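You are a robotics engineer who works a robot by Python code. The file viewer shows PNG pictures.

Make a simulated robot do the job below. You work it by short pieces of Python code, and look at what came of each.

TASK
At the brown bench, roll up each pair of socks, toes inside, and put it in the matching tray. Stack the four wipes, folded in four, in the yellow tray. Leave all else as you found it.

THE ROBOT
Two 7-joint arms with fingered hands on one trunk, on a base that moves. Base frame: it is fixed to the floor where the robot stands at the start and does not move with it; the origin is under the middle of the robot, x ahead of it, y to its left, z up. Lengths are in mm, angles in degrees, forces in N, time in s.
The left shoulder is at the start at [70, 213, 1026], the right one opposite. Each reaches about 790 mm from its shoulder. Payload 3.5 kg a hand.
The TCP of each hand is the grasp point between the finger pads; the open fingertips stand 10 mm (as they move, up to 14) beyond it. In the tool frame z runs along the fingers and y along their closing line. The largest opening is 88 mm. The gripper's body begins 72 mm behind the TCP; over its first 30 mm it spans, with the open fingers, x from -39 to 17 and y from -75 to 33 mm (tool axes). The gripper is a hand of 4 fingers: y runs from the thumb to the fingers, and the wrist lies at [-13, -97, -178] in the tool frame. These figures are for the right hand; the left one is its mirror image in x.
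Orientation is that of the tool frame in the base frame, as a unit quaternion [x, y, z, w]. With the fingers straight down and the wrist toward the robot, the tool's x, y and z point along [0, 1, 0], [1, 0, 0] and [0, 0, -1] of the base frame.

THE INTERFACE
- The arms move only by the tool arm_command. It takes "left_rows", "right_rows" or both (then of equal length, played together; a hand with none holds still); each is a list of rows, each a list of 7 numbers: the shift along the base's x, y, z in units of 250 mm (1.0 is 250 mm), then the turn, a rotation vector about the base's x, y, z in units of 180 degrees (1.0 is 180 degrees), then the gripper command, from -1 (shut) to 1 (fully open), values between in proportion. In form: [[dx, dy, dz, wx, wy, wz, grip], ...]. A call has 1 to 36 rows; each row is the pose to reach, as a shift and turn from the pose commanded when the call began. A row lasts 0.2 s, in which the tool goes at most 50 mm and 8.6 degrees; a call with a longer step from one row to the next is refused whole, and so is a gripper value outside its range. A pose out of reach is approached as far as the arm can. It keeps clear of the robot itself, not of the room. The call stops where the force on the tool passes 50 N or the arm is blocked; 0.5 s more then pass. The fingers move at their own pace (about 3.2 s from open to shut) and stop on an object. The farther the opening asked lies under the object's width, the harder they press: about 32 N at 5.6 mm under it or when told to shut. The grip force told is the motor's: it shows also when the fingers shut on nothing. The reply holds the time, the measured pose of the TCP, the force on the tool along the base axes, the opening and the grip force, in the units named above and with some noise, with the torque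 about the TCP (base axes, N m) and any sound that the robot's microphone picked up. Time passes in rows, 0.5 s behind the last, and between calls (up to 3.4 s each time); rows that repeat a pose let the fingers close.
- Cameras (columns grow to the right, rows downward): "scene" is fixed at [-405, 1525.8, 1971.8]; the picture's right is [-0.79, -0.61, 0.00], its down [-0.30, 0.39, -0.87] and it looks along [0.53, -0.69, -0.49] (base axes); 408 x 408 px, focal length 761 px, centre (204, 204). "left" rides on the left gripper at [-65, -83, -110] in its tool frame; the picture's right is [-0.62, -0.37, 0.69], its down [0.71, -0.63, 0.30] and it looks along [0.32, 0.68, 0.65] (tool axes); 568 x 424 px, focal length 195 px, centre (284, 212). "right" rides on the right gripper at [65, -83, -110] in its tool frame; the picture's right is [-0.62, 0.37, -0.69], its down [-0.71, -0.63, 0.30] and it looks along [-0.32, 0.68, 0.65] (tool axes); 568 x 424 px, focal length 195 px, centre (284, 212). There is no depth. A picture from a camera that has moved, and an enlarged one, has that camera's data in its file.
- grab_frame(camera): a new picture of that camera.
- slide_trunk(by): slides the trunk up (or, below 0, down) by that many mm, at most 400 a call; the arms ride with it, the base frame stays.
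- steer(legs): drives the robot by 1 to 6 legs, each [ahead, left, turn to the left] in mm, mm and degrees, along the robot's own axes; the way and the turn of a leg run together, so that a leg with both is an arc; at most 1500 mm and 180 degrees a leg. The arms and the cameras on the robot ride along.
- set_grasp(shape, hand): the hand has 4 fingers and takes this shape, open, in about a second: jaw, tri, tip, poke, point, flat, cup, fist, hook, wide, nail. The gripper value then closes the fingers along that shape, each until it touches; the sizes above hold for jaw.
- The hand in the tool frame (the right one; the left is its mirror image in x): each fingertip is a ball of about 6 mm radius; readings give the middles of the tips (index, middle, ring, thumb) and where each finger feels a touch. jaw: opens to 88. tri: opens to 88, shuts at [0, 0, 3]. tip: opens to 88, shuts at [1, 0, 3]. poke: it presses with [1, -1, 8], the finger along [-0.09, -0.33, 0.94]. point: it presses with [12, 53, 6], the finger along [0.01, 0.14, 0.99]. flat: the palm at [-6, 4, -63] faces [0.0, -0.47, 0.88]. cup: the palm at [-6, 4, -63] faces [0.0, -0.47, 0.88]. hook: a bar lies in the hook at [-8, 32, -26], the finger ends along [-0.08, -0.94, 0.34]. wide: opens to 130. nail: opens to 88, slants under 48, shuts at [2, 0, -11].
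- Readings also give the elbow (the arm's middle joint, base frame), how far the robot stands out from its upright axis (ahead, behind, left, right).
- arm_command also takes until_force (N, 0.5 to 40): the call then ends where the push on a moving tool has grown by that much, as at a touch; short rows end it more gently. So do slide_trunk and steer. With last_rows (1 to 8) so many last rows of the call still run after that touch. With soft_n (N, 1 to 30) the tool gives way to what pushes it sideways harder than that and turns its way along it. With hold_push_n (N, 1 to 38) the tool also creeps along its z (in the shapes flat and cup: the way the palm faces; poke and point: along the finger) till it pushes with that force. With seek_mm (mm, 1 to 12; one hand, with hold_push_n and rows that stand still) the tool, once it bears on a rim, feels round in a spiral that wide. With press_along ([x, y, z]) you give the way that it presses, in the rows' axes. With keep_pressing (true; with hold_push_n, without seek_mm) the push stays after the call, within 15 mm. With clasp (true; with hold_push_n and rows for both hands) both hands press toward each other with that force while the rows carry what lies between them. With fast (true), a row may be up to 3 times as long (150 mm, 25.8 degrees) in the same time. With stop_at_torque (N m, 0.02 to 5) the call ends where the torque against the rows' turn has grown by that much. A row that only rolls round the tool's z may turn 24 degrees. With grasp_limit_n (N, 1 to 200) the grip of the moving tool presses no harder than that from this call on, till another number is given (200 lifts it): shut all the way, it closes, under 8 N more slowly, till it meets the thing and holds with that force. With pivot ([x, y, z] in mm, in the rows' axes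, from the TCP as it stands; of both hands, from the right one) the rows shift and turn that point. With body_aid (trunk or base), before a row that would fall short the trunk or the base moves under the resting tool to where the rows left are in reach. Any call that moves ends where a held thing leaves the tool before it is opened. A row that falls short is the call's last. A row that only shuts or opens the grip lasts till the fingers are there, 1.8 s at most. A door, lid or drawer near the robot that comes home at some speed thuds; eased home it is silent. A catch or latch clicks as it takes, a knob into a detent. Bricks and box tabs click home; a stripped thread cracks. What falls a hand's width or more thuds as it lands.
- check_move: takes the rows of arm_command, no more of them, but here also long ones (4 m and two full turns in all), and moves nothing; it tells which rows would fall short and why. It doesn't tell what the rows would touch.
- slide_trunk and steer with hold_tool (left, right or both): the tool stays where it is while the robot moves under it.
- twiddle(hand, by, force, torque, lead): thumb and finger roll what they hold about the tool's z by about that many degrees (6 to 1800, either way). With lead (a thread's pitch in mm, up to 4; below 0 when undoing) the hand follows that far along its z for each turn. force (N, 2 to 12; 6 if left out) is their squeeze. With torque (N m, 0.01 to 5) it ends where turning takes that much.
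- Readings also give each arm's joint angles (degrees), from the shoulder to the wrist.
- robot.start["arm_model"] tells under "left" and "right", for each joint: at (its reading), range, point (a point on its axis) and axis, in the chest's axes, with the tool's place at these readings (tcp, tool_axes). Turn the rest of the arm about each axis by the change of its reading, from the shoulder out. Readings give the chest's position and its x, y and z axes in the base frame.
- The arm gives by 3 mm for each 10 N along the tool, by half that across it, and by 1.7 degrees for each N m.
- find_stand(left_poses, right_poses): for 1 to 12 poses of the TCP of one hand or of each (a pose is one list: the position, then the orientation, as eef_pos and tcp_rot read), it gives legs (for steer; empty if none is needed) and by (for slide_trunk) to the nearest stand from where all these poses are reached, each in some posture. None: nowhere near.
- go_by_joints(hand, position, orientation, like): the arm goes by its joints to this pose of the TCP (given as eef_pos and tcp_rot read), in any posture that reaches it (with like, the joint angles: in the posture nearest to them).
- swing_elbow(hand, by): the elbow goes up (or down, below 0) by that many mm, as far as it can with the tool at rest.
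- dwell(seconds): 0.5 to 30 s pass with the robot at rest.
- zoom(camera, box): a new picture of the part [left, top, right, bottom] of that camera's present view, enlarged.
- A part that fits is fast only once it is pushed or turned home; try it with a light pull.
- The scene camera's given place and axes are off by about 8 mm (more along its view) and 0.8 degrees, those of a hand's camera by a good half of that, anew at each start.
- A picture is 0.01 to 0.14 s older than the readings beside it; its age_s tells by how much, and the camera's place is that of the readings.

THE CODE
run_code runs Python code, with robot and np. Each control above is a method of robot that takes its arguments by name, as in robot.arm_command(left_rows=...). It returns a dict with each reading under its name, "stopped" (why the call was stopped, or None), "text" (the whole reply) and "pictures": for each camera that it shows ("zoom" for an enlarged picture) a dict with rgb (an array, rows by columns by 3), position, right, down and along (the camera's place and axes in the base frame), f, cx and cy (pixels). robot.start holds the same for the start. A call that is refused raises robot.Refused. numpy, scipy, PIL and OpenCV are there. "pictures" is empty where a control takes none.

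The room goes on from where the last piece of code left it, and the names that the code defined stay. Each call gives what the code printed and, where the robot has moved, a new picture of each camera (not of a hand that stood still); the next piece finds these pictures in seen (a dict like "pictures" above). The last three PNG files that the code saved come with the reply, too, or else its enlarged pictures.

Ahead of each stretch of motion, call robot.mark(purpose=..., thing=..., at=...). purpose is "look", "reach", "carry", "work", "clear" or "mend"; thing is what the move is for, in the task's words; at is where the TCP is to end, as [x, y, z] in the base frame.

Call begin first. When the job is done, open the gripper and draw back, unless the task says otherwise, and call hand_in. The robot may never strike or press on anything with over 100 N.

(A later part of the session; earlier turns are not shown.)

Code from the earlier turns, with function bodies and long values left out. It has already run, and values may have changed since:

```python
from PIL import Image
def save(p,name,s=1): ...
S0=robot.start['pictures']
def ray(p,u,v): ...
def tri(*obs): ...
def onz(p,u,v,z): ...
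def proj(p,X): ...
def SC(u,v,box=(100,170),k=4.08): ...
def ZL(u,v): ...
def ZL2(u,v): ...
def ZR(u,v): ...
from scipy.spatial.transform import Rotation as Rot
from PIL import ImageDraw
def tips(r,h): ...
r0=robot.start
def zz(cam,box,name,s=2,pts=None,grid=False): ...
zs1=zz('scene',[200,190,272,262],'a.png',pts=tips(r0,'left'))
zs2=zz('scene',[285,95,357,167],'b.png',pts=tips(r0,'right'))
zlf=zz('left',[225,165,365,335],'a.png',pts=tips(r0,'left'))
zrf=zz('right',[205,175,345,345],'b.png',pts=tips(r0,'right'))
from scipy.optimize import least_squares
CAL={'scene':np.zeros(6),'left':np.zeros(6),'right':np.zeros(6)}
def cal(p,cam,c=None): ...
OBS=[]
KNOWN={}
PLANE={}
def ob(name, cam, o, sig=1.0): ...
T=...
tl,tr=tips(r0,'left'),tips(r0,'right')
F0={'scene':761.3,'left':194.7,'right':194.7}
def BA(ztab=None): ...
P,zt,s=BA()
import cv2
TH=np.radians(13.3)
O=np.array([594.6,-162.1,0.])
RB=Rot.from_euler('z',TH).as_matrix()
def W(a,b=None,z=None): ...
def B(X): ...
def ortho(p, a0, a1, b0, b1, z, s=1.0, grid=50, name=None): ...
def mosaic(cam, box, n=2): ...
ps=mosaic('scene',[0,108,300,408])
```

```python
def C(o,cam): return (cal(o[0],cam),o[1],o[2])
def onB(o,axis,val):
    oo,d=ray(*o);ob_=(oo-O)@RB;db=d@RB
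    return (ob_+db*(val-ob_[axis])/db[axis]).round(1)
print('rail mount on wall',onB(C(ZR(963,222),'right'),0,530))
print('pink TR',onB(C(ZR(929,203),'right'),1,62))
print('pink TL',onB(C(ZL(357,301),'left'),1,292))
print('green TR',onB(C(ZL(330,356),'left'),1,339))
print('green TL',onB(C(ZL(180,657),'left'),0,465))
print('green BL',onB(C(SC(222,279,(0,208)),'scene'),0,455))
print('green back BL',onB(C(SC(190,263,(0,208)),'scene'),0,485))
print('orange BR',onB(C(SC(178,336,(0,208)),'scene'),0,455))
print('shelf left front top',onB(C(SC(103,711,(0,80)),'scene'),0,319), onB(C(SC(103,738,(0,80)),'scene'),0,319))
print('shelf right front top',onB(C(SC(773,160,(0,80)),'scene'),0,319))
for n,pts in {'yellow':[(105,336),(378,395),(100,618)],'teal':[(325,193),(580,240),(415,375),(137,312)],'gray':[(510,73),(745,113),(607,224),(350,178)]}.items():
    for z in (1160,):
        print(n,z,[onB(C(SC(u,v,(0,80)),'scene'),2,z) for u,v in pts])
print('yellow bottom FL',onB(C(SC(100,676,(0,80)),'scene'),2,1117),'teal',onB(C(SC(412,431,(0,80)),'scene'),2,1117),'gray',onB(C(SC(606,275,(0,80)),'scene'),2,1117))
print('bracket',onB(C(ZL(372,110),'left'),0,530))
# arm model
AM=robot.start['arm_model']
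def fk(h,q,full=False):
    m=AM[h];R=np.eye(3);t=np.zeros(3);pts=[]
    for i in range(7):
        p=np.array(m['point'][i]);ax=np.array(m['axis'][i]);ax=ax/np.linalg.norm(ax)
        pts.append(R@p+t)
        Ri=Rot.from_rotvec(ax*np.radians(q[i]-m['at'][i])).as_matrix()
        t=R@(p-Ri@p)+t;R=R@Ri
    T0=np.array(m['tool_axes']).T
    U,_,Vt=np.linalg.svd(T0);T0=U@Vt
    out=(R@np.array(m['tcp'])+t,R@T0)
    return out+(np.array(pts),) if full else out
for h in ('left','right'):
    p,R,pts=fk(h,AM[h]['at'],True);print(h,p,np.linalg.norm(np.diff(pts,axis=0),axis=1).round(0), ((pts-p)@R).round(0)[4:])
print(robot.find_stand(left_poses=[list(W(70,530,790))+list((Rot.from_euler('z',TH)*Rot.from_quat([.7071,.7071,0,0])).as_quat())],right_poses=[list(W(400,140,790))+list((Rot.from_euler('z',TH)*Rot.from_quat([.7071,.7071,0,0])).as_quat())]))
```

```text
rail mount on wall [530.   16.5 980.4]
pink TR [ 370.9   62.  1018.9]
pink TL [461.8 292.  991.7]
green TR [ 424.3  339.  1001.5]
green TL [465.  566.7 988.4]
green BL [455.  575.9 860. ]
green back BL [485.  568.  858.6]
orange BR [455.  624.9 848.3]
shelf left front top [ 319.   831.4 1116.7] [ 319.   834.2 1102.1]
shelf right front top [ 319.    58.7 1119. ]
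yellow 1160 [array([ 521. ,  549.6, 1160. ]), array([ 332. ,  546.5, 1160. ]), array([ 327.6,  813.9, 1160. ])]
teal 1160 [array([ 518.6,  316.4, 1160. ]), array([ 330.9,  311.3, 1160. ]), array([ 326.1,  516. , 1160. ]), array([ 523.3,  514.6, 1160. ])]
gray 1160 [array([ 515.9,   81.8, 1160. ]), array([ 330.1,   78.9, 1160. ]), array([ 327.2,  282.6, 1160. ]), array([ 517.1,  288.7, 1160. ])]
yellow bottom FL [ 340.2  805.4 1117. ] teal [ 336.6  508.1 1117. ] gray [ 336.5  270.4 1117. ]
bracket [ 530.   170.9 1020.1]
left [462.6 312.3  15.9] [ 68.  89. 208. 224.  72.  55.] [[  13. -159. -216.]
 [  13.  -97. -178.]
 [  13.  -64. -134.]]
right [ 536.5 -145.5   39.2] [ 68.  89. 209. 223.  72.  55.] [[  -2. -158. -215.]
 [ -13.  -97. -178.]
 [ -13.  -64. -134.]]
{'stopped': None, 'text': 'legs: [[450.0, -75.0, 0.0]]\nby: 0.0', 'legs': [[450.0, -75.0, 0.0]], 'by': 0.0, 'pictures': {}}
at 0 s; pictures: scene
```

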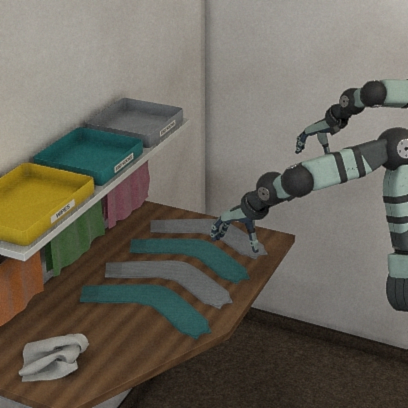

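```python
from scipy.interpolate import PchipInterpolator
from scipy.spatial.transform import RotationSpline, Slerp
for k in sorted(P):
    if k[0] in 'gt' and k[1] in '12': print(k,B(P[k]))
RDOWN=Rot.from_matrix(np.array([[0,1,0],[1,0,0],[0,0,-1.]]).T)
RBr=Rot.from_matrix(RB)
def ori(yaw=0,lean=0,side=0):
    return RBr*Rot.from_euler('z',yaw,degrees=True)*RDOWN*Rot.from_euler('x',lean,degrees=True)*Rot.from_euler('y',side,degrees=True)
def ik(h,Xb,R,base,zc=1026,q0=None,w=0.02):
    # base=(a,b,heading in bench frame)
    Rc=RBr*Rot.from_euler('z',base[2],degrees=True);pc=W(base[0],base[1],zc)+Rc.apply([3,0,0])
    pt=Rc.inv().apply(W(Xb)-pc);Rt=Rc.inv()*R
    rg=np.array(AM[h]['range']);q0=np.array(AM[h]['at'] if q0 is None else q0)
    q0=np.clip(q0,rg[:,0]+3.1,rg[:,1]-3.1)
    def f(q):
        p,Rm=fk(h,q)
        return np.r_[p-pt,np.degrees((Rot.from_matrix(Rm)*Rt.inv()).as_rotvec())*3,w*(q-q0)]
    s=least_squares(f,q0,bounds=(rg[:,0]+3,rg[:,1]-3),max_nfev=60)
    p,Rm,pts=fk(h,s.x,True)
    return s.x.round(0),round(float(np.linalg.norm(s.fun[:6])),1),B(Rc.apply(pts)+pc)
for base,zc in [((-280,420,0),1026),((-280,450,0),1100),((-250,420,0),1100),((-300,420,10),1060)]:
    print(base,zc)
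    for h,X,o in [('right',(385,255,790),ori(25)),('right',(385,511,790),ori(25)),('left',(85,270,790),ori(-27)),('left',(85,526,790),ori(-27)),('left',(60,535,790),ori(-27,-40)),('left',(120,505,810),ori(-27,60)),('left',(250,460,810),ori(25,60))]:
        q,e,pts=ik(h,X,o,base,zc);print('  ',h,X,q,e,'elbow',pts[3])
```

```text
g1ca [432.4 370.8 783.1]
g1cb [396.9 434.2 784.2]
g1ta [ 35.5 391.4 783.5]
g1tb [ 55.2 428.9 783.5]
g2ca [431.6 111.6 783.3]
g2cb [397.6 174.8 784.5]
g2ta [ 35.4 138.  782.9]
g2tb [ 56.7 174.1 783.5]
t1ca [431.8 492.8 783.6]
t1ta [ 35.6 526.5 783.6]
t1tb [ 57.2 561.9 783.3]
t2ca [431.1 234.  783.6]
t2cb [398.8 297.1 784.8]
t2ta [ 35.4 272.7 782.8]
t2tb [ 58.1 309.1 783.5]
(-280, 420, 0) 1026
   right (385, 255, 790) [111.  22.  41.  69.  22. -13. -53.] 0.0 elbow [  60.9  115.1 1104.9]
   right (385, 511, 790) [100. -20.  37.  33.  29. -23. -33.] 0.1 elbow [  61.4  324.3 1051.7]
   left (85, 270, 790) [125. -20.  66. 109.  53.  16.  12.] 0.1 elbow [  16.4  507.1 1171.1]
   left (85, 526, 790) [148. -20.  -3. 141. -30.  26. -19.] 16.8 elbow [ -38.4  533.3 1246.9]
   left (60, 535, 790) [  58.   57.   36.  141.  -81.    9. -155.] 40.2 elbow [-74.6 871.9 914.4]
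   left (120, 505, 810) [131. -20.   8.  88.  -9. -63.  -1.] 0.0 elbow [  16.2  528.3 1187.3]
   left (250, 460, 810) [107.  -6.  14.  46. -13. -81.  49.] 0.1 elbow [  78.2  597.7 1087.8]
(-280, 450, 0) 1100
   right (385, 255, 790) [101.  23.  39.  63.  15. -11. -57.] 0.0 elbow [  67.6  136.8 1130.9]
   right (385, 511, 790) [ 92. -16.  36.  35.  24. -16. -35.] 0.0 elbow [  70.5  333.3 1089.5]
   left (85, 270, 790) [ 93. -20.  73.  93.  69.  35.  -5.] 0.2 elbow [  58.1  535.9 1107.2]
   left (85, 526, 790) [131. -20.   8. 138. -13.  46. -11.] 0.0 elbow [  16.6  558.1 1260.6]
   left (60, 535, 790) [  38.   49.   55.  138.  -81.   21. -168.] 0.1 elbow [-92.4 869.8 923.2]
   left (120, 505, 810) [118. -20.  15.  81.  10. -58.  -9.] 0.1 elbow [  45.9  554.7 1204.4]
   left (250, 460, 810) [ 94. -10.  13.  32.  -8. -80.  46.] 0.1 elbow [  80.6  603.3 1091.7]
(-250, 420, 0) 1100
   right (385, 255, 790) [104.  24.  39.  75.  16.  -3. -53.] 0.0 elbow [  93.8  103.1 1147.9]
   right (385, 511, 790) [ 96. -16.  40.  45.  28.  -9. -33.] 0.0 elbow [  98.9  308.2 1107. ]
   left (85, 270, 790) [ 98. -20.  70. 105.  71.  35.   9.] 0.1 elbow [  86.8  506.4 1129.1]
   left (85, 526, 790) [127. -20.  -4. 141. -32.  46. -26.] 15.4 elbow [  58.8  533.7 1245.9]
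   left (60, 535, 790) [  34.   56.   51.  141.  -81.   12. -168.] 0.1 elbow [-91.1 865.3 938.9]
   left (120, 505, 810) [123. -20.  11.  93.   1. -51.  -5.] 0.0 elbow [  65.8  526.6 1228. ]
   left (250, 460, 810) [104.  -7.   6.  54. -23. -67.  54.] 0.0 elbow [ 110.5  591.6 1144.6]
(-300, 420, 10) 1060
   right (385, 255, 790) [110.  35.  36.  73.  20.  -9. -55.] 0.0 elbow [  73.7  112.6 1125.6]
   right (385, 511, 790) [100.  -4.  40.  46.  29. -12. -34.] 0.0 elbow [  87.1  311.9 1091.2]
   left (85, 270, 790) [ 91. -20.  84.  91.  71.  34. -20.] 0.3 elbow [  17.8  562.2 1064.7]
   left (85, 526, 790) [140. -20.  10. 132. -20.  30. -18.] 0.0 elbow [ -54.2  572.4 1253.9]
   left (60, 535, 790) [  72.   40.   31.  139.  -81.   32. -151.] 0.1 elbow [-84.7 854.8 965.1]
   left (120, 505, 810) [109. -20.  40.  58.  67. -58. -56.] 11.2 elbow [  11.4  570.8 1130.3]
   left (250, 460, 810) [ 89. -20.  13.  12.  -1. -90.  39.] 22.4 elbow [  21.   583.9 1026.4]
at 0 s; pictures: none, as the robot has not moved
```

```python
ST=dict(robot.start);GR={'left':1.0,'right':1.0}
def upd(r):
    for k,v in r.items():
        if k not in('pictures',): ST[k]=v
    return r
def pose(h): return np.array(ST[h+'_eef_pos'],float),Rot.from_quat(ST[h+'_tcp_rot'])
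def G(w): return float(np.clip(w/44.-1,-1,1))
def ang(R):
    e=(RBr.inv()*R*RDOWN.inv()).as_euler('ZYX',degrees=True);return e.round(1)
def status(r=None):
    for h in('left','right'):
        p,R=pose(h)
        print(h,B(p),'yaw/lean/side',ang(R),'w',ST[h+'_width'],'gf',ST[h+'_gripper_force'],'F',ST[h+'_contact_force'],'q',np.round(ST[h+'_joint angles']).astype(int).tolist(),'elbow',B(ST[h+'_elbow']))
    x=ST['robot x, y, heading'];print('t',ST['time'],'base',B([x[0],x[1],0])[:2],round(x[2]-13.3,1),'chest z',ST['chest position'][2],'stopped',ST.get('stopped'))
def plan(keys,v=45.,w=7.5,smooth=True,start=None):
    """keys: {hand:[(bench pos|None, Rot|None, width|None),...]}, same count per hand. Returns absolute rows."""
    hs=list(keys);K={}
    for h in hs:
        p,R=pose(h) if start is None else start[h];g=GR[h];L=[(p,R,g)]
        for k in keys[h]:
            p=p if k[0] is None else W(k[0]);R=R if k[1] is None else k[1]
            g=g if (len(k)<3 or k[2] is None) else G(k[2]);L.append((p,R,g))
        K[h]=L
    n=len(K[hs[0]]);vs=np.broadcast_to(v,(n-1,))
    dur=[max(0.6,*[max(np.linalg.norm(K[h][i+1][0]-K[h][i][0])/vs[i],np.degrees((K[h][i+1][1]*K[h][i][1].inv()).magnitude())/w) for h in hs]) for i in range(n-1)]
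    t=np.r_[0,np.cumsum(dur)];ts=np.linspace(0,t[-1],400);D={}
    for h in hs:
        ps=np.array([k[0] for k in K[h]])@RB
        pp=(PchipInterpolator(t,ps)(ts) if smooth and n>2 else np.stack([np.interp(ts,t,ps[:,j]) for j in range(3)],1))@RB.T
        D[h]=(pp,Slerp(t,Rot.concatenate([k[1] for k in K[h]]))(ts),np.interp(ts,t,[k[2] for k in K[h]]))
    vv=vs[np.clip(np.searchsorted(t,ts[1:])-1,0,n-2)]
    c=np.max([np.maximum(np.linalg.norm(np.diff(D[h][0],axis=0),axis=1)/vv,np.degrees((D[h][1][1:]*D[h][1][:-1].inv()).magnitude())/w) for h in hs],0)
    c=np.maximum(c,0.5*np.diff(ts));s=np.r_[0,np.cumsum(c)];N=int(np.ceil(s[-1]))
    idx=np.clip(np.searchsorted(s,np.arange(1,N+1)*s[-1]/N),0,399);idx[-1]=399
    return {h:[(D[h][0][i],D[h][1][int(i)],float(D[h][2][i])) for i in idx] for h in hs}
def rel(A,ref=None):
    out={}
    for h,L in A.items():
        p0,R0=pose(h) if ref is None else ref[h]
        out[h+'_rows']=[[float(x) for x in np.r_[(p-p0)/250,(R*R0.inv()).as_rotvec()/np.pi,g]] for p,R,g in L]
    return out
def run(A,**kw):
    n=len(next(iter(A.values())))
    for i in range(0,n,36):
        a={h:L[i:i+36] for h,L in A.items()}
        r=upd(robot.arm_command(**rel(a),**kw))
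        for h in a: GR[h]=a[h][-1][2]
        if r['stopped']: print('STOP:',r['stopped']);break
    return r
def go(left=None,right=None,v=45.,w=7.5,smooth=True,check=False,**kw):
    keys={h:k for h,k in(('left',left),('right',right)) if k}
    A=plan(keys,v,w,smooth)
    if check:
        print(len(next(iter(A.values()))),'rows:',robot.check_move(**rel({h:L[:36] for h,L in A.items()}))['text']);return A
    return run(A,**kw)
def leg(a,b,hd=0):
    x,y,h=ST['robot x, y, heading'];T=W(a,b,0)[:2]-[x,y];d=np.radians(hd+13.3-h)
    c=np.radians(h)+d/2;t=np.array([[np.cos(c),np.sin(c)],[-np.sin(c),np.cos(c)]])@T
    if abs(d)>1e-3: t*=(d/2)/np.sin(d/2)
    return [float(t[0]),float(t[1]),float(np.degrees(d))]
def before_drive(X,R,a,b,hd=0,dz=0):
    # pose now that becomes (X,R) after driving to (a,b,hd) and sliding dz
    x,y,h=ST['robot x, y, heading'];Rz=Rot.from_euler('z',h-hd-13.3,degrees=True)
    return B(Rz.apply(W(X)-W(a,b,0))+[x,y,-dz]),Rz*R
def mark(purpose,thing,X): robot.mark(purpose=purpose,thing=thing,at=[float(x) for x in W(X).round(0)])
base=(-290,420,0)
XR,RR=before_drive((345,235,900),ori(25),*base);XL,RL=before_drive((85,300,900),ori(-27),*base)
print(XR,XL,leg(*base))
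A=go(left=[(XL,RL,40)],right=[(XR,RR,40)],check=True)
for zc in (1026,1060,1090):
  for h,X,o in [('right',(392,254,790),ori(25)),('right',(392,511,790),ori(25)),('left',(85,270,790),ori(-27)),('left',(85,526,790),ori(-27))]:
    q,e,pts=ik(h,X,o,base,zc,q0=[100,20,-40,100,-40,0,0] if h=='left' else None);print(zc,h,X,q,e,'elbow',pts[3])
```

```text
[ 33.3 -28.4 900. ] [-204.8   94.7  900. ] [236.8266075104215, 151.00927950502776, 13.3]
11 rows: left hand would fall short: row 2, 3, 4, 5, 6, 7, 8, 9, 10, 11 (row 2: the arm would meet the robot's body; short by 30.0 mm and 2.0 degrees; another posture of the arm reaches the last pose; with body_aid the robot looks for a place from which the rows are in reach)
left fingertips at the last pose, as now bent (base frame): [[414.0, -144.0, 899.0], [421.0, -132.0, 898.0], [427.0, -119.0, 901.0], [328.0, -94.0, 899.0]]
right fingertips at the last pose, as now bent (base frame): [[674.0, -157.0, 899.0], [681.0, -169.0, 898.0], [687.0, -182.0, 901.0], [587.0, -203.0, 900.0]]
1026 right (392, 254, 790) [108.  19.  40.  61.  22. -17. -54.] 0.0 elbow [  57.7  128.1 1094.8]
1026 right (392, 511, 790) [ 98. -20.  36.  28.  27. -24. -34.] 8.0 elbow [  52.4  324.  1039.3]
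1026 left (85, 270, 790) [126. -20.  64. 107.  50.  15.  11.] 0.1 elbow [   4.7  507.5 1174. ]
1026 left (85, 526, 790) [148. -20.  -3. 141. -31.  27. -20.] 9.9 elbow [ -46.8  533.6 1245.7]
1060 right (392, 254, 790) [104.  19.  40.  59.  19. -15. -54.] 0.0 elbow [  62.8  130.8 1107.7]
1060 right (392, 511, 790) [ 93. -20.  36.  26.  26. -21. -36.] 10.0 elbow [  52.5  324.1 1051.2]
1060 left (85, 270, 790) [116. -20.  63. 105.  54.  21.   8.] 0.1 elbow [  26.3  507.6 1168.3]
1060 left (85, 526, 790) [139. -20.  -4. 141. -31.  37. -22.] 2.2 elbow [ -15.1  533.8 1250.6]
1090 right (392, 254, 790) [100.  18.  39.  57.  17. -14. -54.] 0.0 elbow [  66.5  134.9 1117.4]
1090 right (392, 511, 790) [ 89. -20.  36.  24.  24. -19. -37.] 12.9 elbow [  51.2  323.9 1061.1]
1090 left (85, 270, 790) [109. -20.  62. 102.  56.  26.   5.] 0.1 elbow [  38.7  507.8 1164.4]
1090 left (85, 526, 790) [131. -20.  -4. 139. -31.  43. -24.] 0.0 elbow [   8.6  534.  1251.6]
at 0 s; pictures: scene
```

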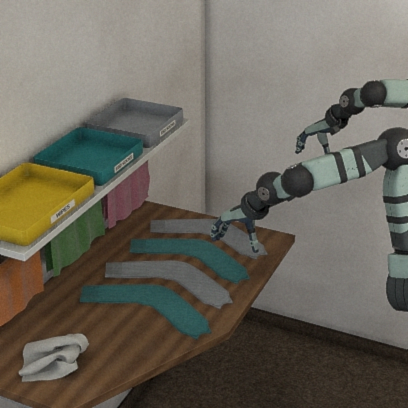

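```python
def chk(keys,base=None,dz=0):
    A={}
    for h,L in keys.items():
        A[h]=[]
        for k in L:
            X,R=(k[0],k[1]) if base is None else before_drive(k[0],k[1],*base,dz=dz)
            A[h].append((W(X),R,G(k[2]) if len(k)>2 and k[2] is not None else GR[h]))
    t=robot.check_move(**rel(A))['text']
    return ' | '.join(l for l in t.split('\n') if 'fingertips at' not in l)
for base,dz in [((-290,200,0),0),((-290,200,15),0),((-290,150,20),0),((-290,150,20),60),((-270,100,30),0),((-300,230,10),60)]:
    print(base,dz,chk({'left':[((85,300,900),ori(-27)),((85,270,790),ori(-27)),((85,270,900),ori(-27)),((85,400,900),ori(-27)),((85,526,790),ori(-27))],
      'right':[((345,235,900),ori(25)),((392,254,790),ori(25)),((392,254,900),ori(25)),((392,384,900),ori(25)),((392,511,790),ori(25))]},base,dz))
```

```text
(-290, 200, 0) 0 left hand would fall short: row 1, 2, 3, 4 (row 1: the arm would meet the robot's body; short by 188.0 mm and 19.0 degrees; another posture of the arm reaches the last pose; with body_aid the robot looks for a place from which the rows are in reach) | right hand would fall short: row 4, 5 (row 4: the arm would meet the robot's body; short by 106.0 mm and 0.0 degrees; no clear posture reaches the last pose from here; it does with the base 141.0 mm ahead and 141.0 to the left; with body_aid the robot looks for a place from which the rows are in reach)
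(-290, 200, 15) 0 left hand would fall short: row 1, 2, 3, 4 (row 1: the arm would meet the robot's body; short by 273.0 mm and 33.0 degrees; another posture of the arm reaches the last pose; with body_aid the robot looks for a place from which the rows are in reach) | right hand would fall short: row 5 (row 5: joint 2 at its end (1 is at the shoulder); short by 121.0 mm and 0.0 degrees; no clear posture reaches the last pose from here; it does with the base 200.0 mm ahead and 0.0 to the left; with body_aid the robot looks for a place from which the rows are in reach)
(-290, 150, 20) 0 left hand would fall short: row 1, 2, 3, 4 (row 1: the arm would meet the robot's body; short by 239.0 mm and 34.0 degrees; another posture of the arm reaches the last pose; with body_aid the robot looks for a place from which the rows are in reach) | right hand would fall short: row 5 (row 5: the arm is stretched; short by 146.0 mm and 0.0 degrees; no clear posture reaches the last pose from here; it does with the base 200.0 mm ahead and 0.0 to the left; with body_aid the robot looks for a place from which the rows are in reach)
(-290, 150, 20) 60 right hand would fall short: row 5 (row 5: the arm is stretched; short by 145.0 mm and 0.0 degrees; no clear posture reaches the last pose from here; it does with the base 200.0 mm ahead and 0.0 to the left; with body_aid the robot looks for a place from which the rows are in reach)
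(-270, 100, 30) 0 left hand would fall short: row 1, 2, 3, 4 (row 1: the arm would meet the robot's body; short by 212.0 mm and 34.0 degrees; another posture of the arm reaches the last pose; with body_aid the robot looks for a place from which the rows are in reach) | right hand would fall short: row 5 (row 5: the arm is stretched; short by 105.0 mm and 0.0 degrees; no clear posture reaches the last pose from here; it does with the base 200.0 mm ahead and 0.0 to the left; with body_aid the robot looks for a place from which the rows are in reach)
(-300, 230, 10) 60 left hand would fall short: row 1, 2, 3, 4 (row 1: the arm would meet the robot's body; short by 269.0 mm and 26.0 degrees; another posture of the arm reaches the last pose; with body_aid the robot looks for a place from which the rows are in reach) | right hand would fall short: row 5 (row 5: joint 2 at its end (1 is at the shoulder); short by 147.0 mm and 0.0 degrees; no clear posture reaches the last pose from here; it does with the base 200.0 mm ahead and 0.0 to the left; with body_aid the robot looks for a place from which the rows are in reach)
at 0 s; pictures: scene
```

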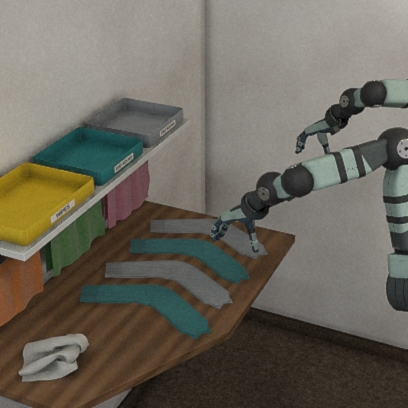

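```python
def family(h,X,R,base,zc=1026,n=40,seed=0):
    rs=np.random.RandomState(seed);rg=np.array(AM[h]['range']);out=[]
    for i in range(n):
        q0=rg[:,0]+(rg[:,1]-rg[:,0])*rs.rand(7)
        q,e,pts=ik(h,X,R,base,zc,q0,w=0.005)
        if e<1.5: out.append((q,pts[3],np.minimum(q-rg[:,0],rg[:,1]-q).min()))
    out.sort(key=lambda o:-o[1][2]);return out
base=(-300,280,0)
for h,X,o in [('left',(85,270,790),ori(-27)),('left',(85,370,790),ori(-27)),('right',(392,254,790),ori(25)),('right',(392,354,790),ori(25))]:
    print(h,X)
    for q,el,m in family(h,X,o,base,1060,n=16): print('   ',q,el,m)
```

```text
left (85, 270, 790)
    [140. -20.  32. 130.  13.  30.  10.] [ -37.3  377.5 1254.2] 3.0
    [138. -16.  35. 130.  18.  30.   9.] [ -24.8  394.8 1250.8] 7.0
    [125.  -2.  47. 129.  37.  32.   3.] [  21.   462.8 1215.7] 15.0
    [112.   8.  61. 128.  55.  34.  -2.] [  48.7  510.7 1160.7] 16.0
    [111.   9.  62. 128.  57.  35.  -3.] [  50.7  514.6 1154.2] 16.0
    [110.  10.  63. 128.  58.  35.  -3.] [  51.5  516.4 1151. ] 16.0
    [106.  12.  67. 128.  63.  36.  -4.] [  56.   525.9 1132.3] 16.0
    [  14.    6.  136.  130.  -10.  101. -169.] [-136.8  501.6  778.9] 3.0
    [  14.    6.  136.  130.  -10.  101. -169.] [-136.8  501.6  778.9] 3.0
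    [  14.    6.  136.  130.  -10.  101. -169.] [-136.8  501.6  778.9] 3.0
    [  14.    6.  136.  130.  -10.  101. -169.] [-136.8  501.5  778.8] 3.0
left (85, 370, 790)
    [139. -11.   8. 139. -13.  37. -17.] [ -19.5  433.3 1260.7] 5.0
    [137.  -2.  15. 139.  -2.  36. -18.] [  -9.6  476.7 1258.3] 5.0
    [140. -20.   2. 139. -23.  37. -16.] [ -30.2  391.1 1254.6] 3.0
    [120.  29.  45. 139.  37.  37. -23.] [  12.9  615.9 1178.2] 5.0
    [116.  32.  50. 139.  43.  37. -24.] [  13.8  630.5 1158.5] 5.0
    [111.  35.  57. 139.  49.  38. -25.] [  14.2  643.4 1136.3] 5.0
    [108.  37.  61. 139.  53.  38. -25.] [  14.   649.4 1123.4] 5.0
    [102.  39.  68. 138.  59.  38. -26.] [  13.3  657.7 1101.1] 6.0
right (392, 254, 790)
    [102.  -7.  23.  46.  10. -20. -27.] [  60.8  112.3 1097.9] 16.0
    [101.  -5.  30.  45.  16. -20. -33.] [  62.3  106.2 1093.4] 18.0
    [100.  -4.  34.  45.  19. -19. -37.] [  63.   103.3 1090.5] 19.0
    [100.  -4.  34.  45.  19. -19. -38.] [  63.1  102.8 1089.9] 19.0
    [ 99.  -3.  39.  44.  23. -18. -42.] [  63.8   99.7 1085.7] 20.0
    [ 99.  -2.  41.  43.  25. -17. -44.] [  64.1   98.5 1083.7] 21.0
    [ 97.  -1.  48.  42.  29. -16. -51.] [  64.8   95.7 1077.4] 22.0
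    [ 93.  -0.  63.  37.  39. -10. -65.] [  65.6   93.4 1061.3] 23.0
    [ 84.  -1. 101.  26.  51.  10. -97.] [  63.8   99.2 1033.6] 22.0
    [  82.   -1.  107.   25.   52.   14. -101.] [  63.5   98.7 1030. ] 22.0
right (392, 354, 790)
at 0 s; pictures: none, as the robot has not moved
```

```python
base=(-290,250,5)
XR,RR=before_drive((350,235,890),ori(25),*base);XL,RL=before_drive((80,280,890),ori(-27),*base)
print(XR,XL,leg(*base))
mark('reach','teal sock',(80,280,890))
r=upd(robot.go_by_joints(hand='left',position=[float(x) for x in W(XL)],orientation=[float(x) for x in RL.as_quat()],like=[120,5,58,122,50,20,0]));print(r['text'][:300])
status()
print(chk({'right':[(XR,RR)]}))
```

```text
[ 60.8  82.5 890. ] [-181.4  210.   890. ] [256.03193053637375, -29.459311379505632, 18.3]
time: 4.5
left_eef_pos: [369.9, 0.4, 889.8]
left_tcp_rot: [0.875, 0.484, -0.002, 0.0]
left_contact_force: [0.4, 0.0, -0.2]
left_wrist_torque: [-0.01, 0.03, -0.03]
left_width: 87.7
left_gripper_force: 0.1
left_shape: jaw
left_fingertips: [[-5.4, 48.9, 2.4], [8.9, 50.0, 3.3], [22.4, 50.0, -0.2], [0.8,
left [-181.3  209.8  889.8] yaw/lean/side [-45.4   0.1  -0.2] w 87.7 gf 0.1 F [0.4, 0.0, -0.2] q [134, 20, 74, 136, 57, 9, -4] elbow [-198.6  509.4 1217.9]
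right [ -47.    27.7 1062. ] yaw/lean/side [-13.7   0.5  -0.2] w 87.7 gf 0.0 F [-0.1, 0.2, 0.1] q [152, 21, 51, 91, 61, -23, -22] elbow [-396.8  -45.8 1269. ]
t 4.5 base [-542.2  297.7] -13.3 chest z 1026.5 stopped None
every row is in reach
at 5 s; pictures: scene, left
```

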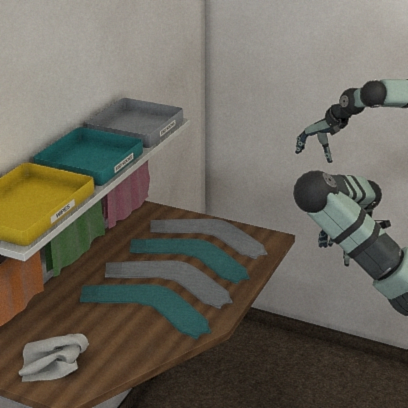

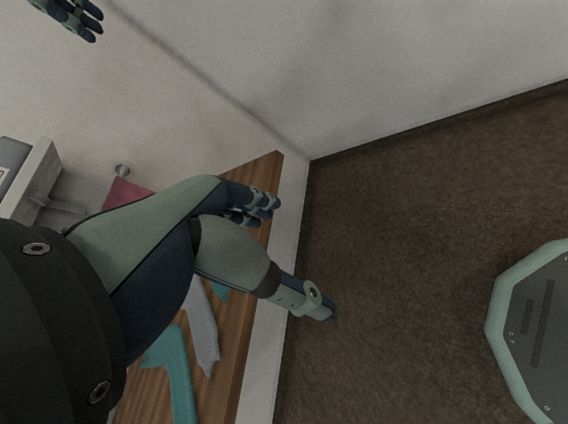

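```python
REF=mosaic('scene',[70,180,290,400]);REF2=mosaic('scene',[0,80,200,280])
mark('reach','teal sock',(350,235,890))
r=go(right=[(XR,RR,40)],left=[(None,None,40)])
r=upd(robot.steer(legs=[leg(*base)]));print(r['text'][-400:])
status()
```

```text
[-22.2, 26.4, -0.6], [-0.5, -27.3, 1.7]]
right_joint angles: [125.1, 12.3, 46.3, 78.2, 35.5, -11.6, -35.1]
right_elbow: [650.0, -133.0, 1179.0]
trunk travel left (down, up): [-590.0, 250.0]
robot x, y, heading: [267.1, 12.1, 17.8]
stands out: [690.0, 260.0, 360.0, 330.0]
chest position: [268.4, 12.5, 1026.6]
chest axes: [[0.9522, 0.3056, -0.0016], [-0.3056, 0.9522, 0.0001], [0.0016, 0.0004, 1.0]]
left [ 87.6 274.  890.9] yaw/lean/side [-27.7   0.1  -0.1] w 39.4 gf 0.1 F [0.2, -0.3, -0.4] q [134, 20, 74, 136, 57, 9, -4] elbow [ -19.8  553.4 1219.1]
right [356.6 227.2 892.6] yaw/lean/side [24.4 -0.3 -0.1] w 40.0 gf 0.2 F [-0.3, 0.1, 0.1] q [125, 12, 46, 78, 36, -12, -35] elbow [  60.6   15.6 1179. ]
t 9.0 base [-278.6  244.9] 4.5 chest z 1026.6 stopped None
at 9 s; pictures: scene, right, left, 028_zoom.png, 029_zoom.png
```

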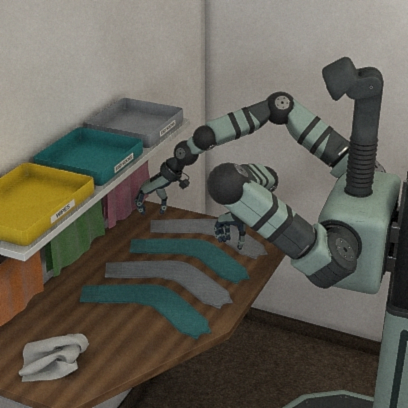

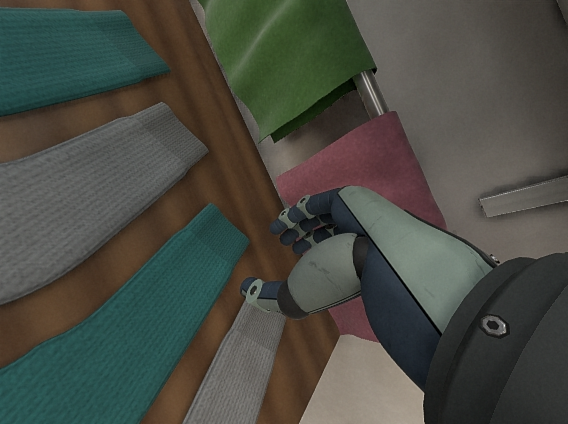

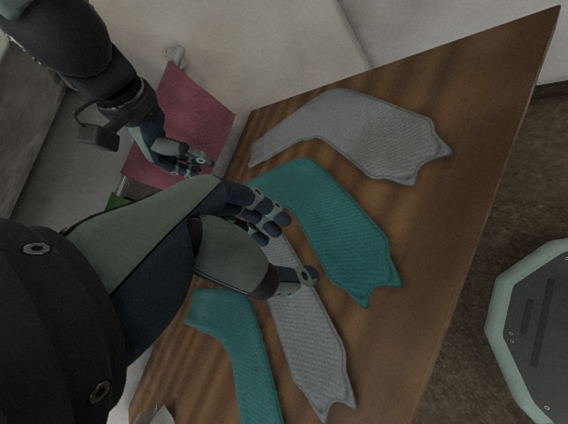

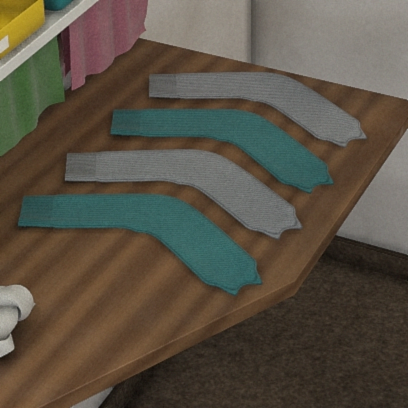

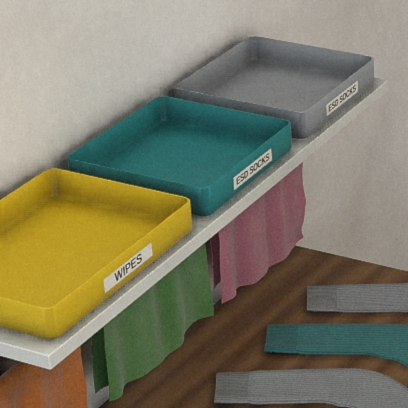

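```python
def pic(cam): return cal(robot.grab_frame(camera=cam)['pictures'][cam],cam)
pl,pr=pic('left'),pic('right')
im1=ortho(pl,0,480,0,600,783,1.2);im2=ortho(pr,0,480,0,600,783,1.2)
for im in(im1,im2):
    d=ImageDraw.Draw(im)
    for k in P:
        if k[0] in 'gt' and k[1] in '12':
            a,b,_=B(P[k]);x,y=(600-b)*1.2,(480-a)*1.2;d.ellipse([x-3,y-3,x+3,y+3],outline='red')
def side(ims,name):
    out=Image.new('RGB',(sum(i.width for i in ims),max(i.height for i in ims)));x=0
    for i in ims: out.paste(i,(x,0));x+=i.width
    out.save(name)
side([im1,im2],'a.png')
zz('left',[310,210,450,315],'b.png');zz('right',[130,190,290,310],'c.png');
```

```text
at 9 s; pictures: a.png, b.png, c.png
```

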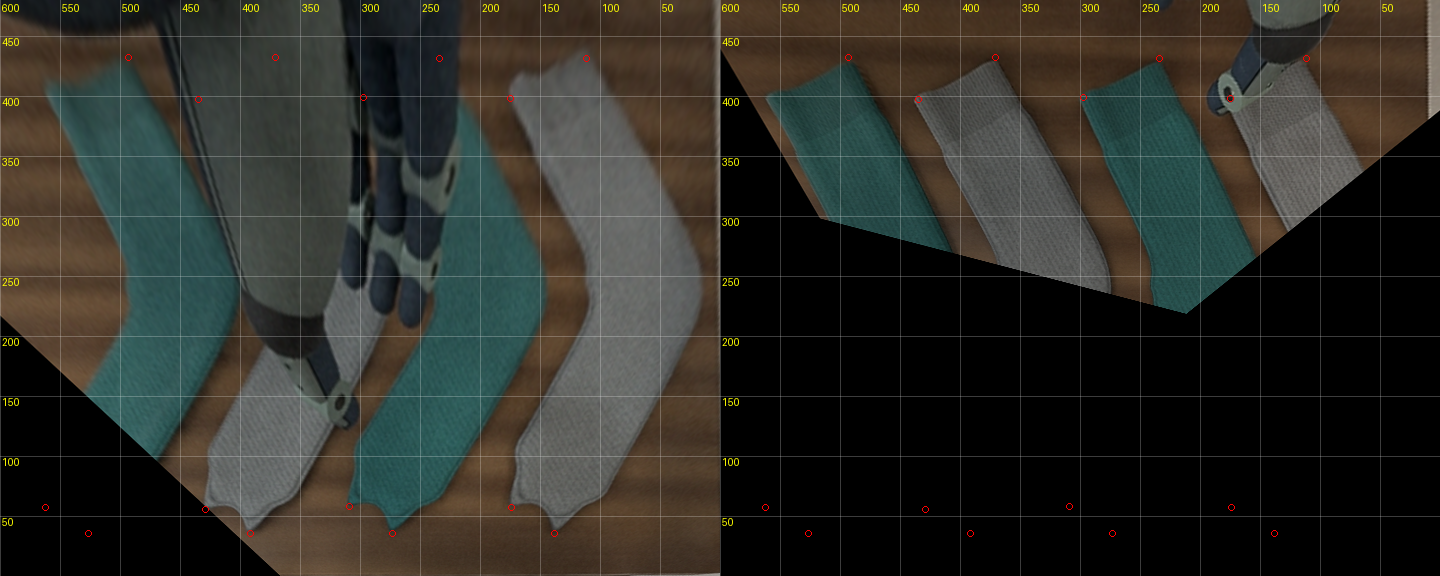

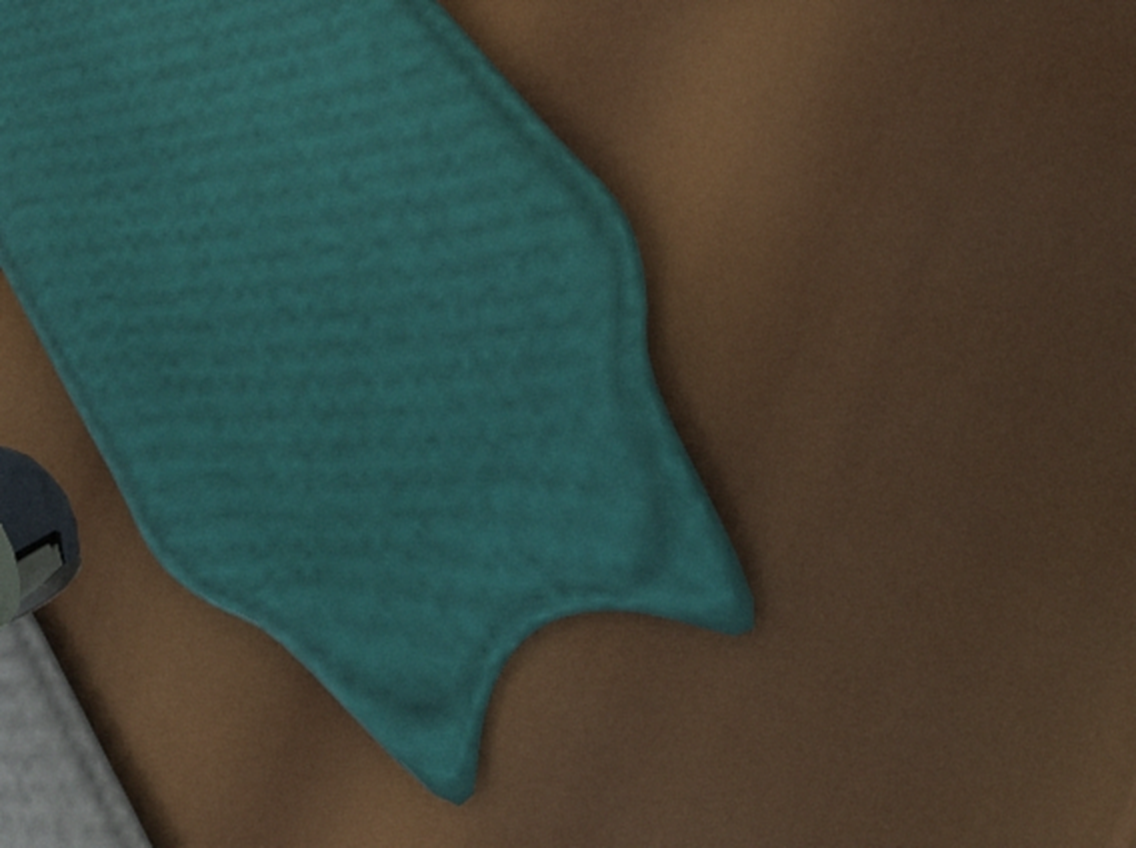

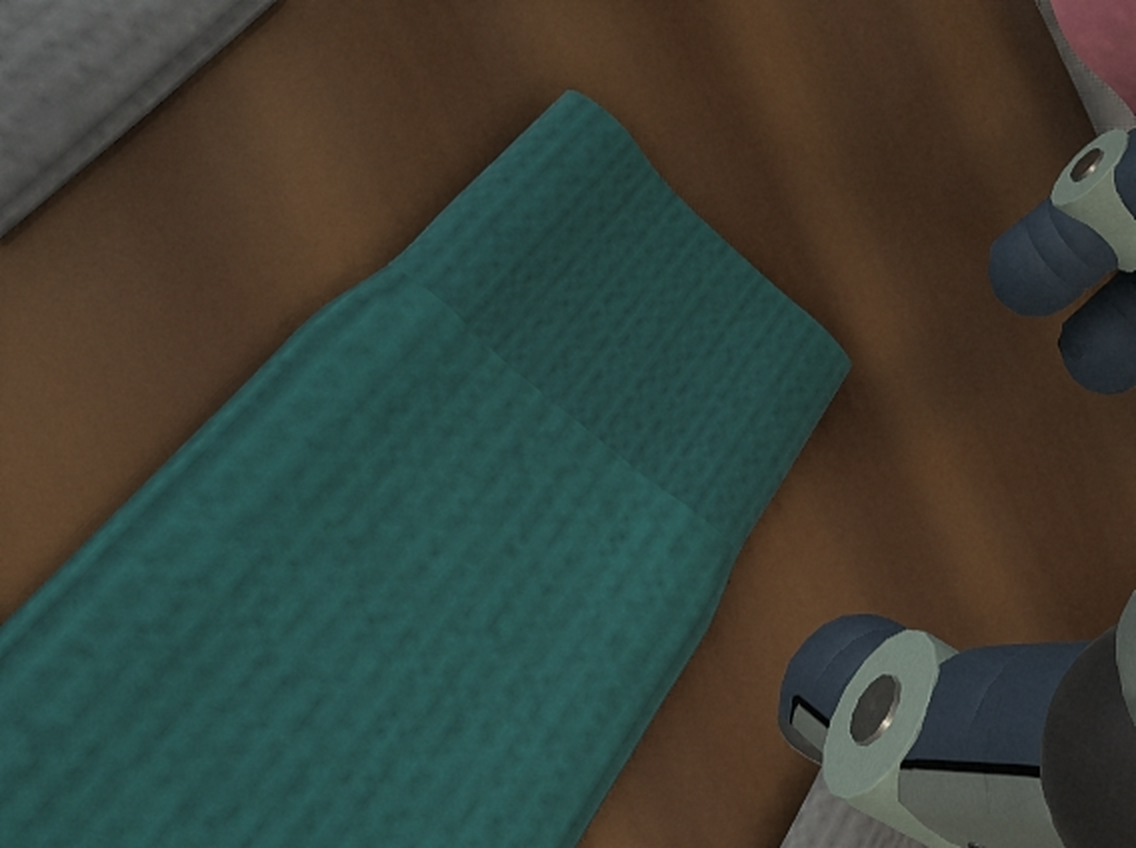

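```python
def still(hs,n,w=None,**kw):
    rows={}
    for h in hs:
        g=GR[h] if w is None else G(w[h] if isinstance(w,dict) else w);GR[h]=g
        rows[h+'_rows']=[[0,0,0,0,0,0,g]]*n
    r=upd(robot.arm_command(**rows,**kw))
    if r['stopped']: print('STOP:',r['stopped'])
    return r
def extra(r):
    keep=[l for l in r['text'].split('\n') if not any(l.startswith(s) for s in('time','left_eef','right_eef','left_tcp','right_tcp','left_contact','right_contact','left_wrist','right_wrist','left_width','right_width','left_gripper_f','right_gripper_f','left_shape','right_shape','left_joint','right_joint','left_elbow','right_elbow','trunk travel','robot x','stands out','chest','left_fingertips','right_fingertips'))]
    print(' | '.join(keep))
mark('reach','teal sock',(88,271,791))
go(left=[((88,271,830),ori(-27),30),((88,271,800),None,30)],right=[((385,253,830),ori(25),30),((385,253,800),None,30)],v=[40,25])
r=still(['left','right'],5,hold_push_n=3);extra(r);status()
r=still(['left','right'],2,0,hold_push_n=3);extra(r);status()
print(ST['left_fingertips'],ST['right_fingertips'])
```

```text
left_mean force: [0.3, -0.1, 0.21] | right_mean force: [0.02, 0.14, 0.15] | left joints allow a turn about the tool's z of: [160.0, -70.0] | right joints allow a turn about the tool's z of: [50.0, -50.0]
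left [ 90.2 271.4 793.9] yaw/lean/side [-27.1   0.1  -0.2] w 31.3 gf 0.0 F [0.0, 0.1, 0.8] q [120, 12, 64, 135, 54, 29, -4] elbow [  32.4  521.5 1162.1]
right [386.3 253.1 792.6] yaw/lean/side [25.  -0.1  0. ] w 30.1 gf 0.1 F [0.0, 0.4, 0.4] q [110, 5, 42, 65, 28, -8, -37] elbow [  92.3   54.3 1110.2]
t 12.2 base [-278.3  244.9] 4.5 chest z 1027.4 stopped None
left_mean force: [0.77, -0.14, 1.79] | right_mean force: [-0.71, -0.23, 3.23] | left joints allow a turn about the tool's z of: [160.0, -70.0] | right joints allow a turn about the tool's z of: [50.0, -50.0]
left [ 89.7 271.6 794.2] yaw/lean/side [-27.1   0.1  -0.2] w 0.0 gf 31.8 F [0.7, -0.2, 1.5] q [120, 13, 64, 135, 54, 29, -4] elbow [  32.4  521.5 1162.1]
right [386.5 253.5 792.2] yaw/lean/side [25.1 -0.2 -0.2] w 0.0 gf 32.2 F [-1.0, -0.4, 4.1] q [110, 5, 42, 65, 28, -8, -37] elbow [  92.5   55.3 1108.7]
t 14.9 base [-278.3  244.9] 4.5 chest z 1027.5 stopped None
[[-6.1, 3.6, 3.4], [9.0, -2.5, 1.5], [22.4, -2.3, 1.2], [-0.5, -7.0, 2.6]] [[4.6, -1.8, 2.5], [-11.2, 1.7, 4.9], [-23.6, -2.4, 1.1], [-2.5, 4.6, 1.4]]
at 15 s; pictures: scene, right, left
```

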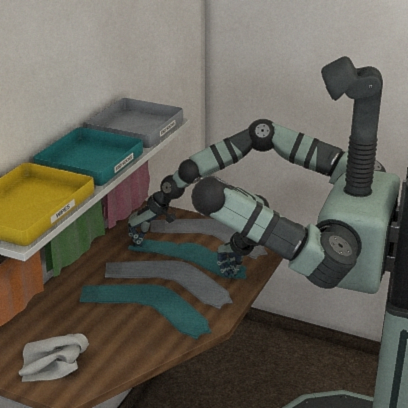

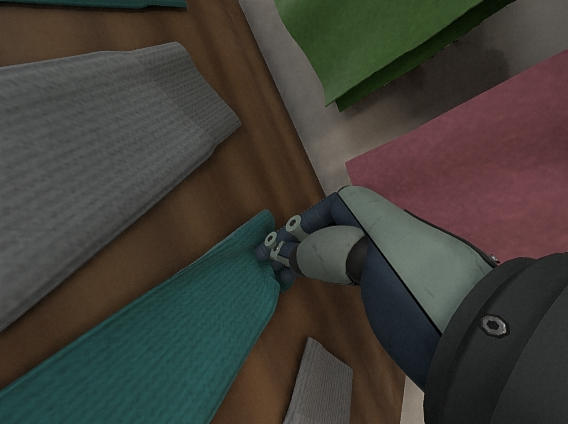

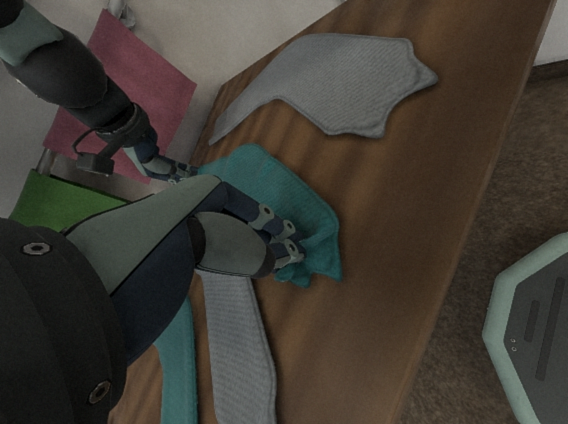

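```python
zz('left',[240,200,380,305],'a.png');zz('right',[200,190,340,295],'b.png')
mark('carry','teal sock',(95,262,915))
r=go(left=[((95,258,840),None),((95,262,915),None)],right=[((380,242,840),None),((380,246,915),None)],v=[20,30]);extra(r);status()
zz('scene',[110,190,270,350],'c.png');
```

```text
STOP: stopped in row 6 (right hand): the arm was blocked (hand on something outside); the commanded pose is now the measured one
left joints allow a turn about the tool's z of: [150.0, -70.0] | right joints allow a turn about the tool's z of: [50.0, -60.0] | the right wrist leant on something, up to 47 N | hardest press of base, trunk or arm so far: 45 N | stops so far: 1 | stopped in row 6 (right hand): the arm was blocked (hand on something outside); the commanded pose is now the measured one
left [ 94.2 259.5 907. ] yaw/lean/side [-27.1   0.1  -0.2] w 0.0 gf 31.9 F [0.2, 0.0, -0.5] q [135, 18, 76, 133, 57, 5, -3] elbow [ -22.4  542.7 1227.2]
right [373.5 240.5 890.9] yaw/lean/side [25.   1.6  0.1] w 0.0 gf 3.5 F [0.2, -0.1, 0.0] q [123, 7, 44, 69, 34, -18, -36] elbow [  67.3   43.8 1170.1]
t 18.0 base [-278.3  244.8] 4.5 chest z 1026.6 stopped stopped in row 6 (right hand): the arm was blocked (hand on something outside); the commanded pose is now the measured one
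at 18 s; hardest press of base, trunk or arm so far: 45 N; pictures: scene, right, left, a.png, b.png, c.png
```

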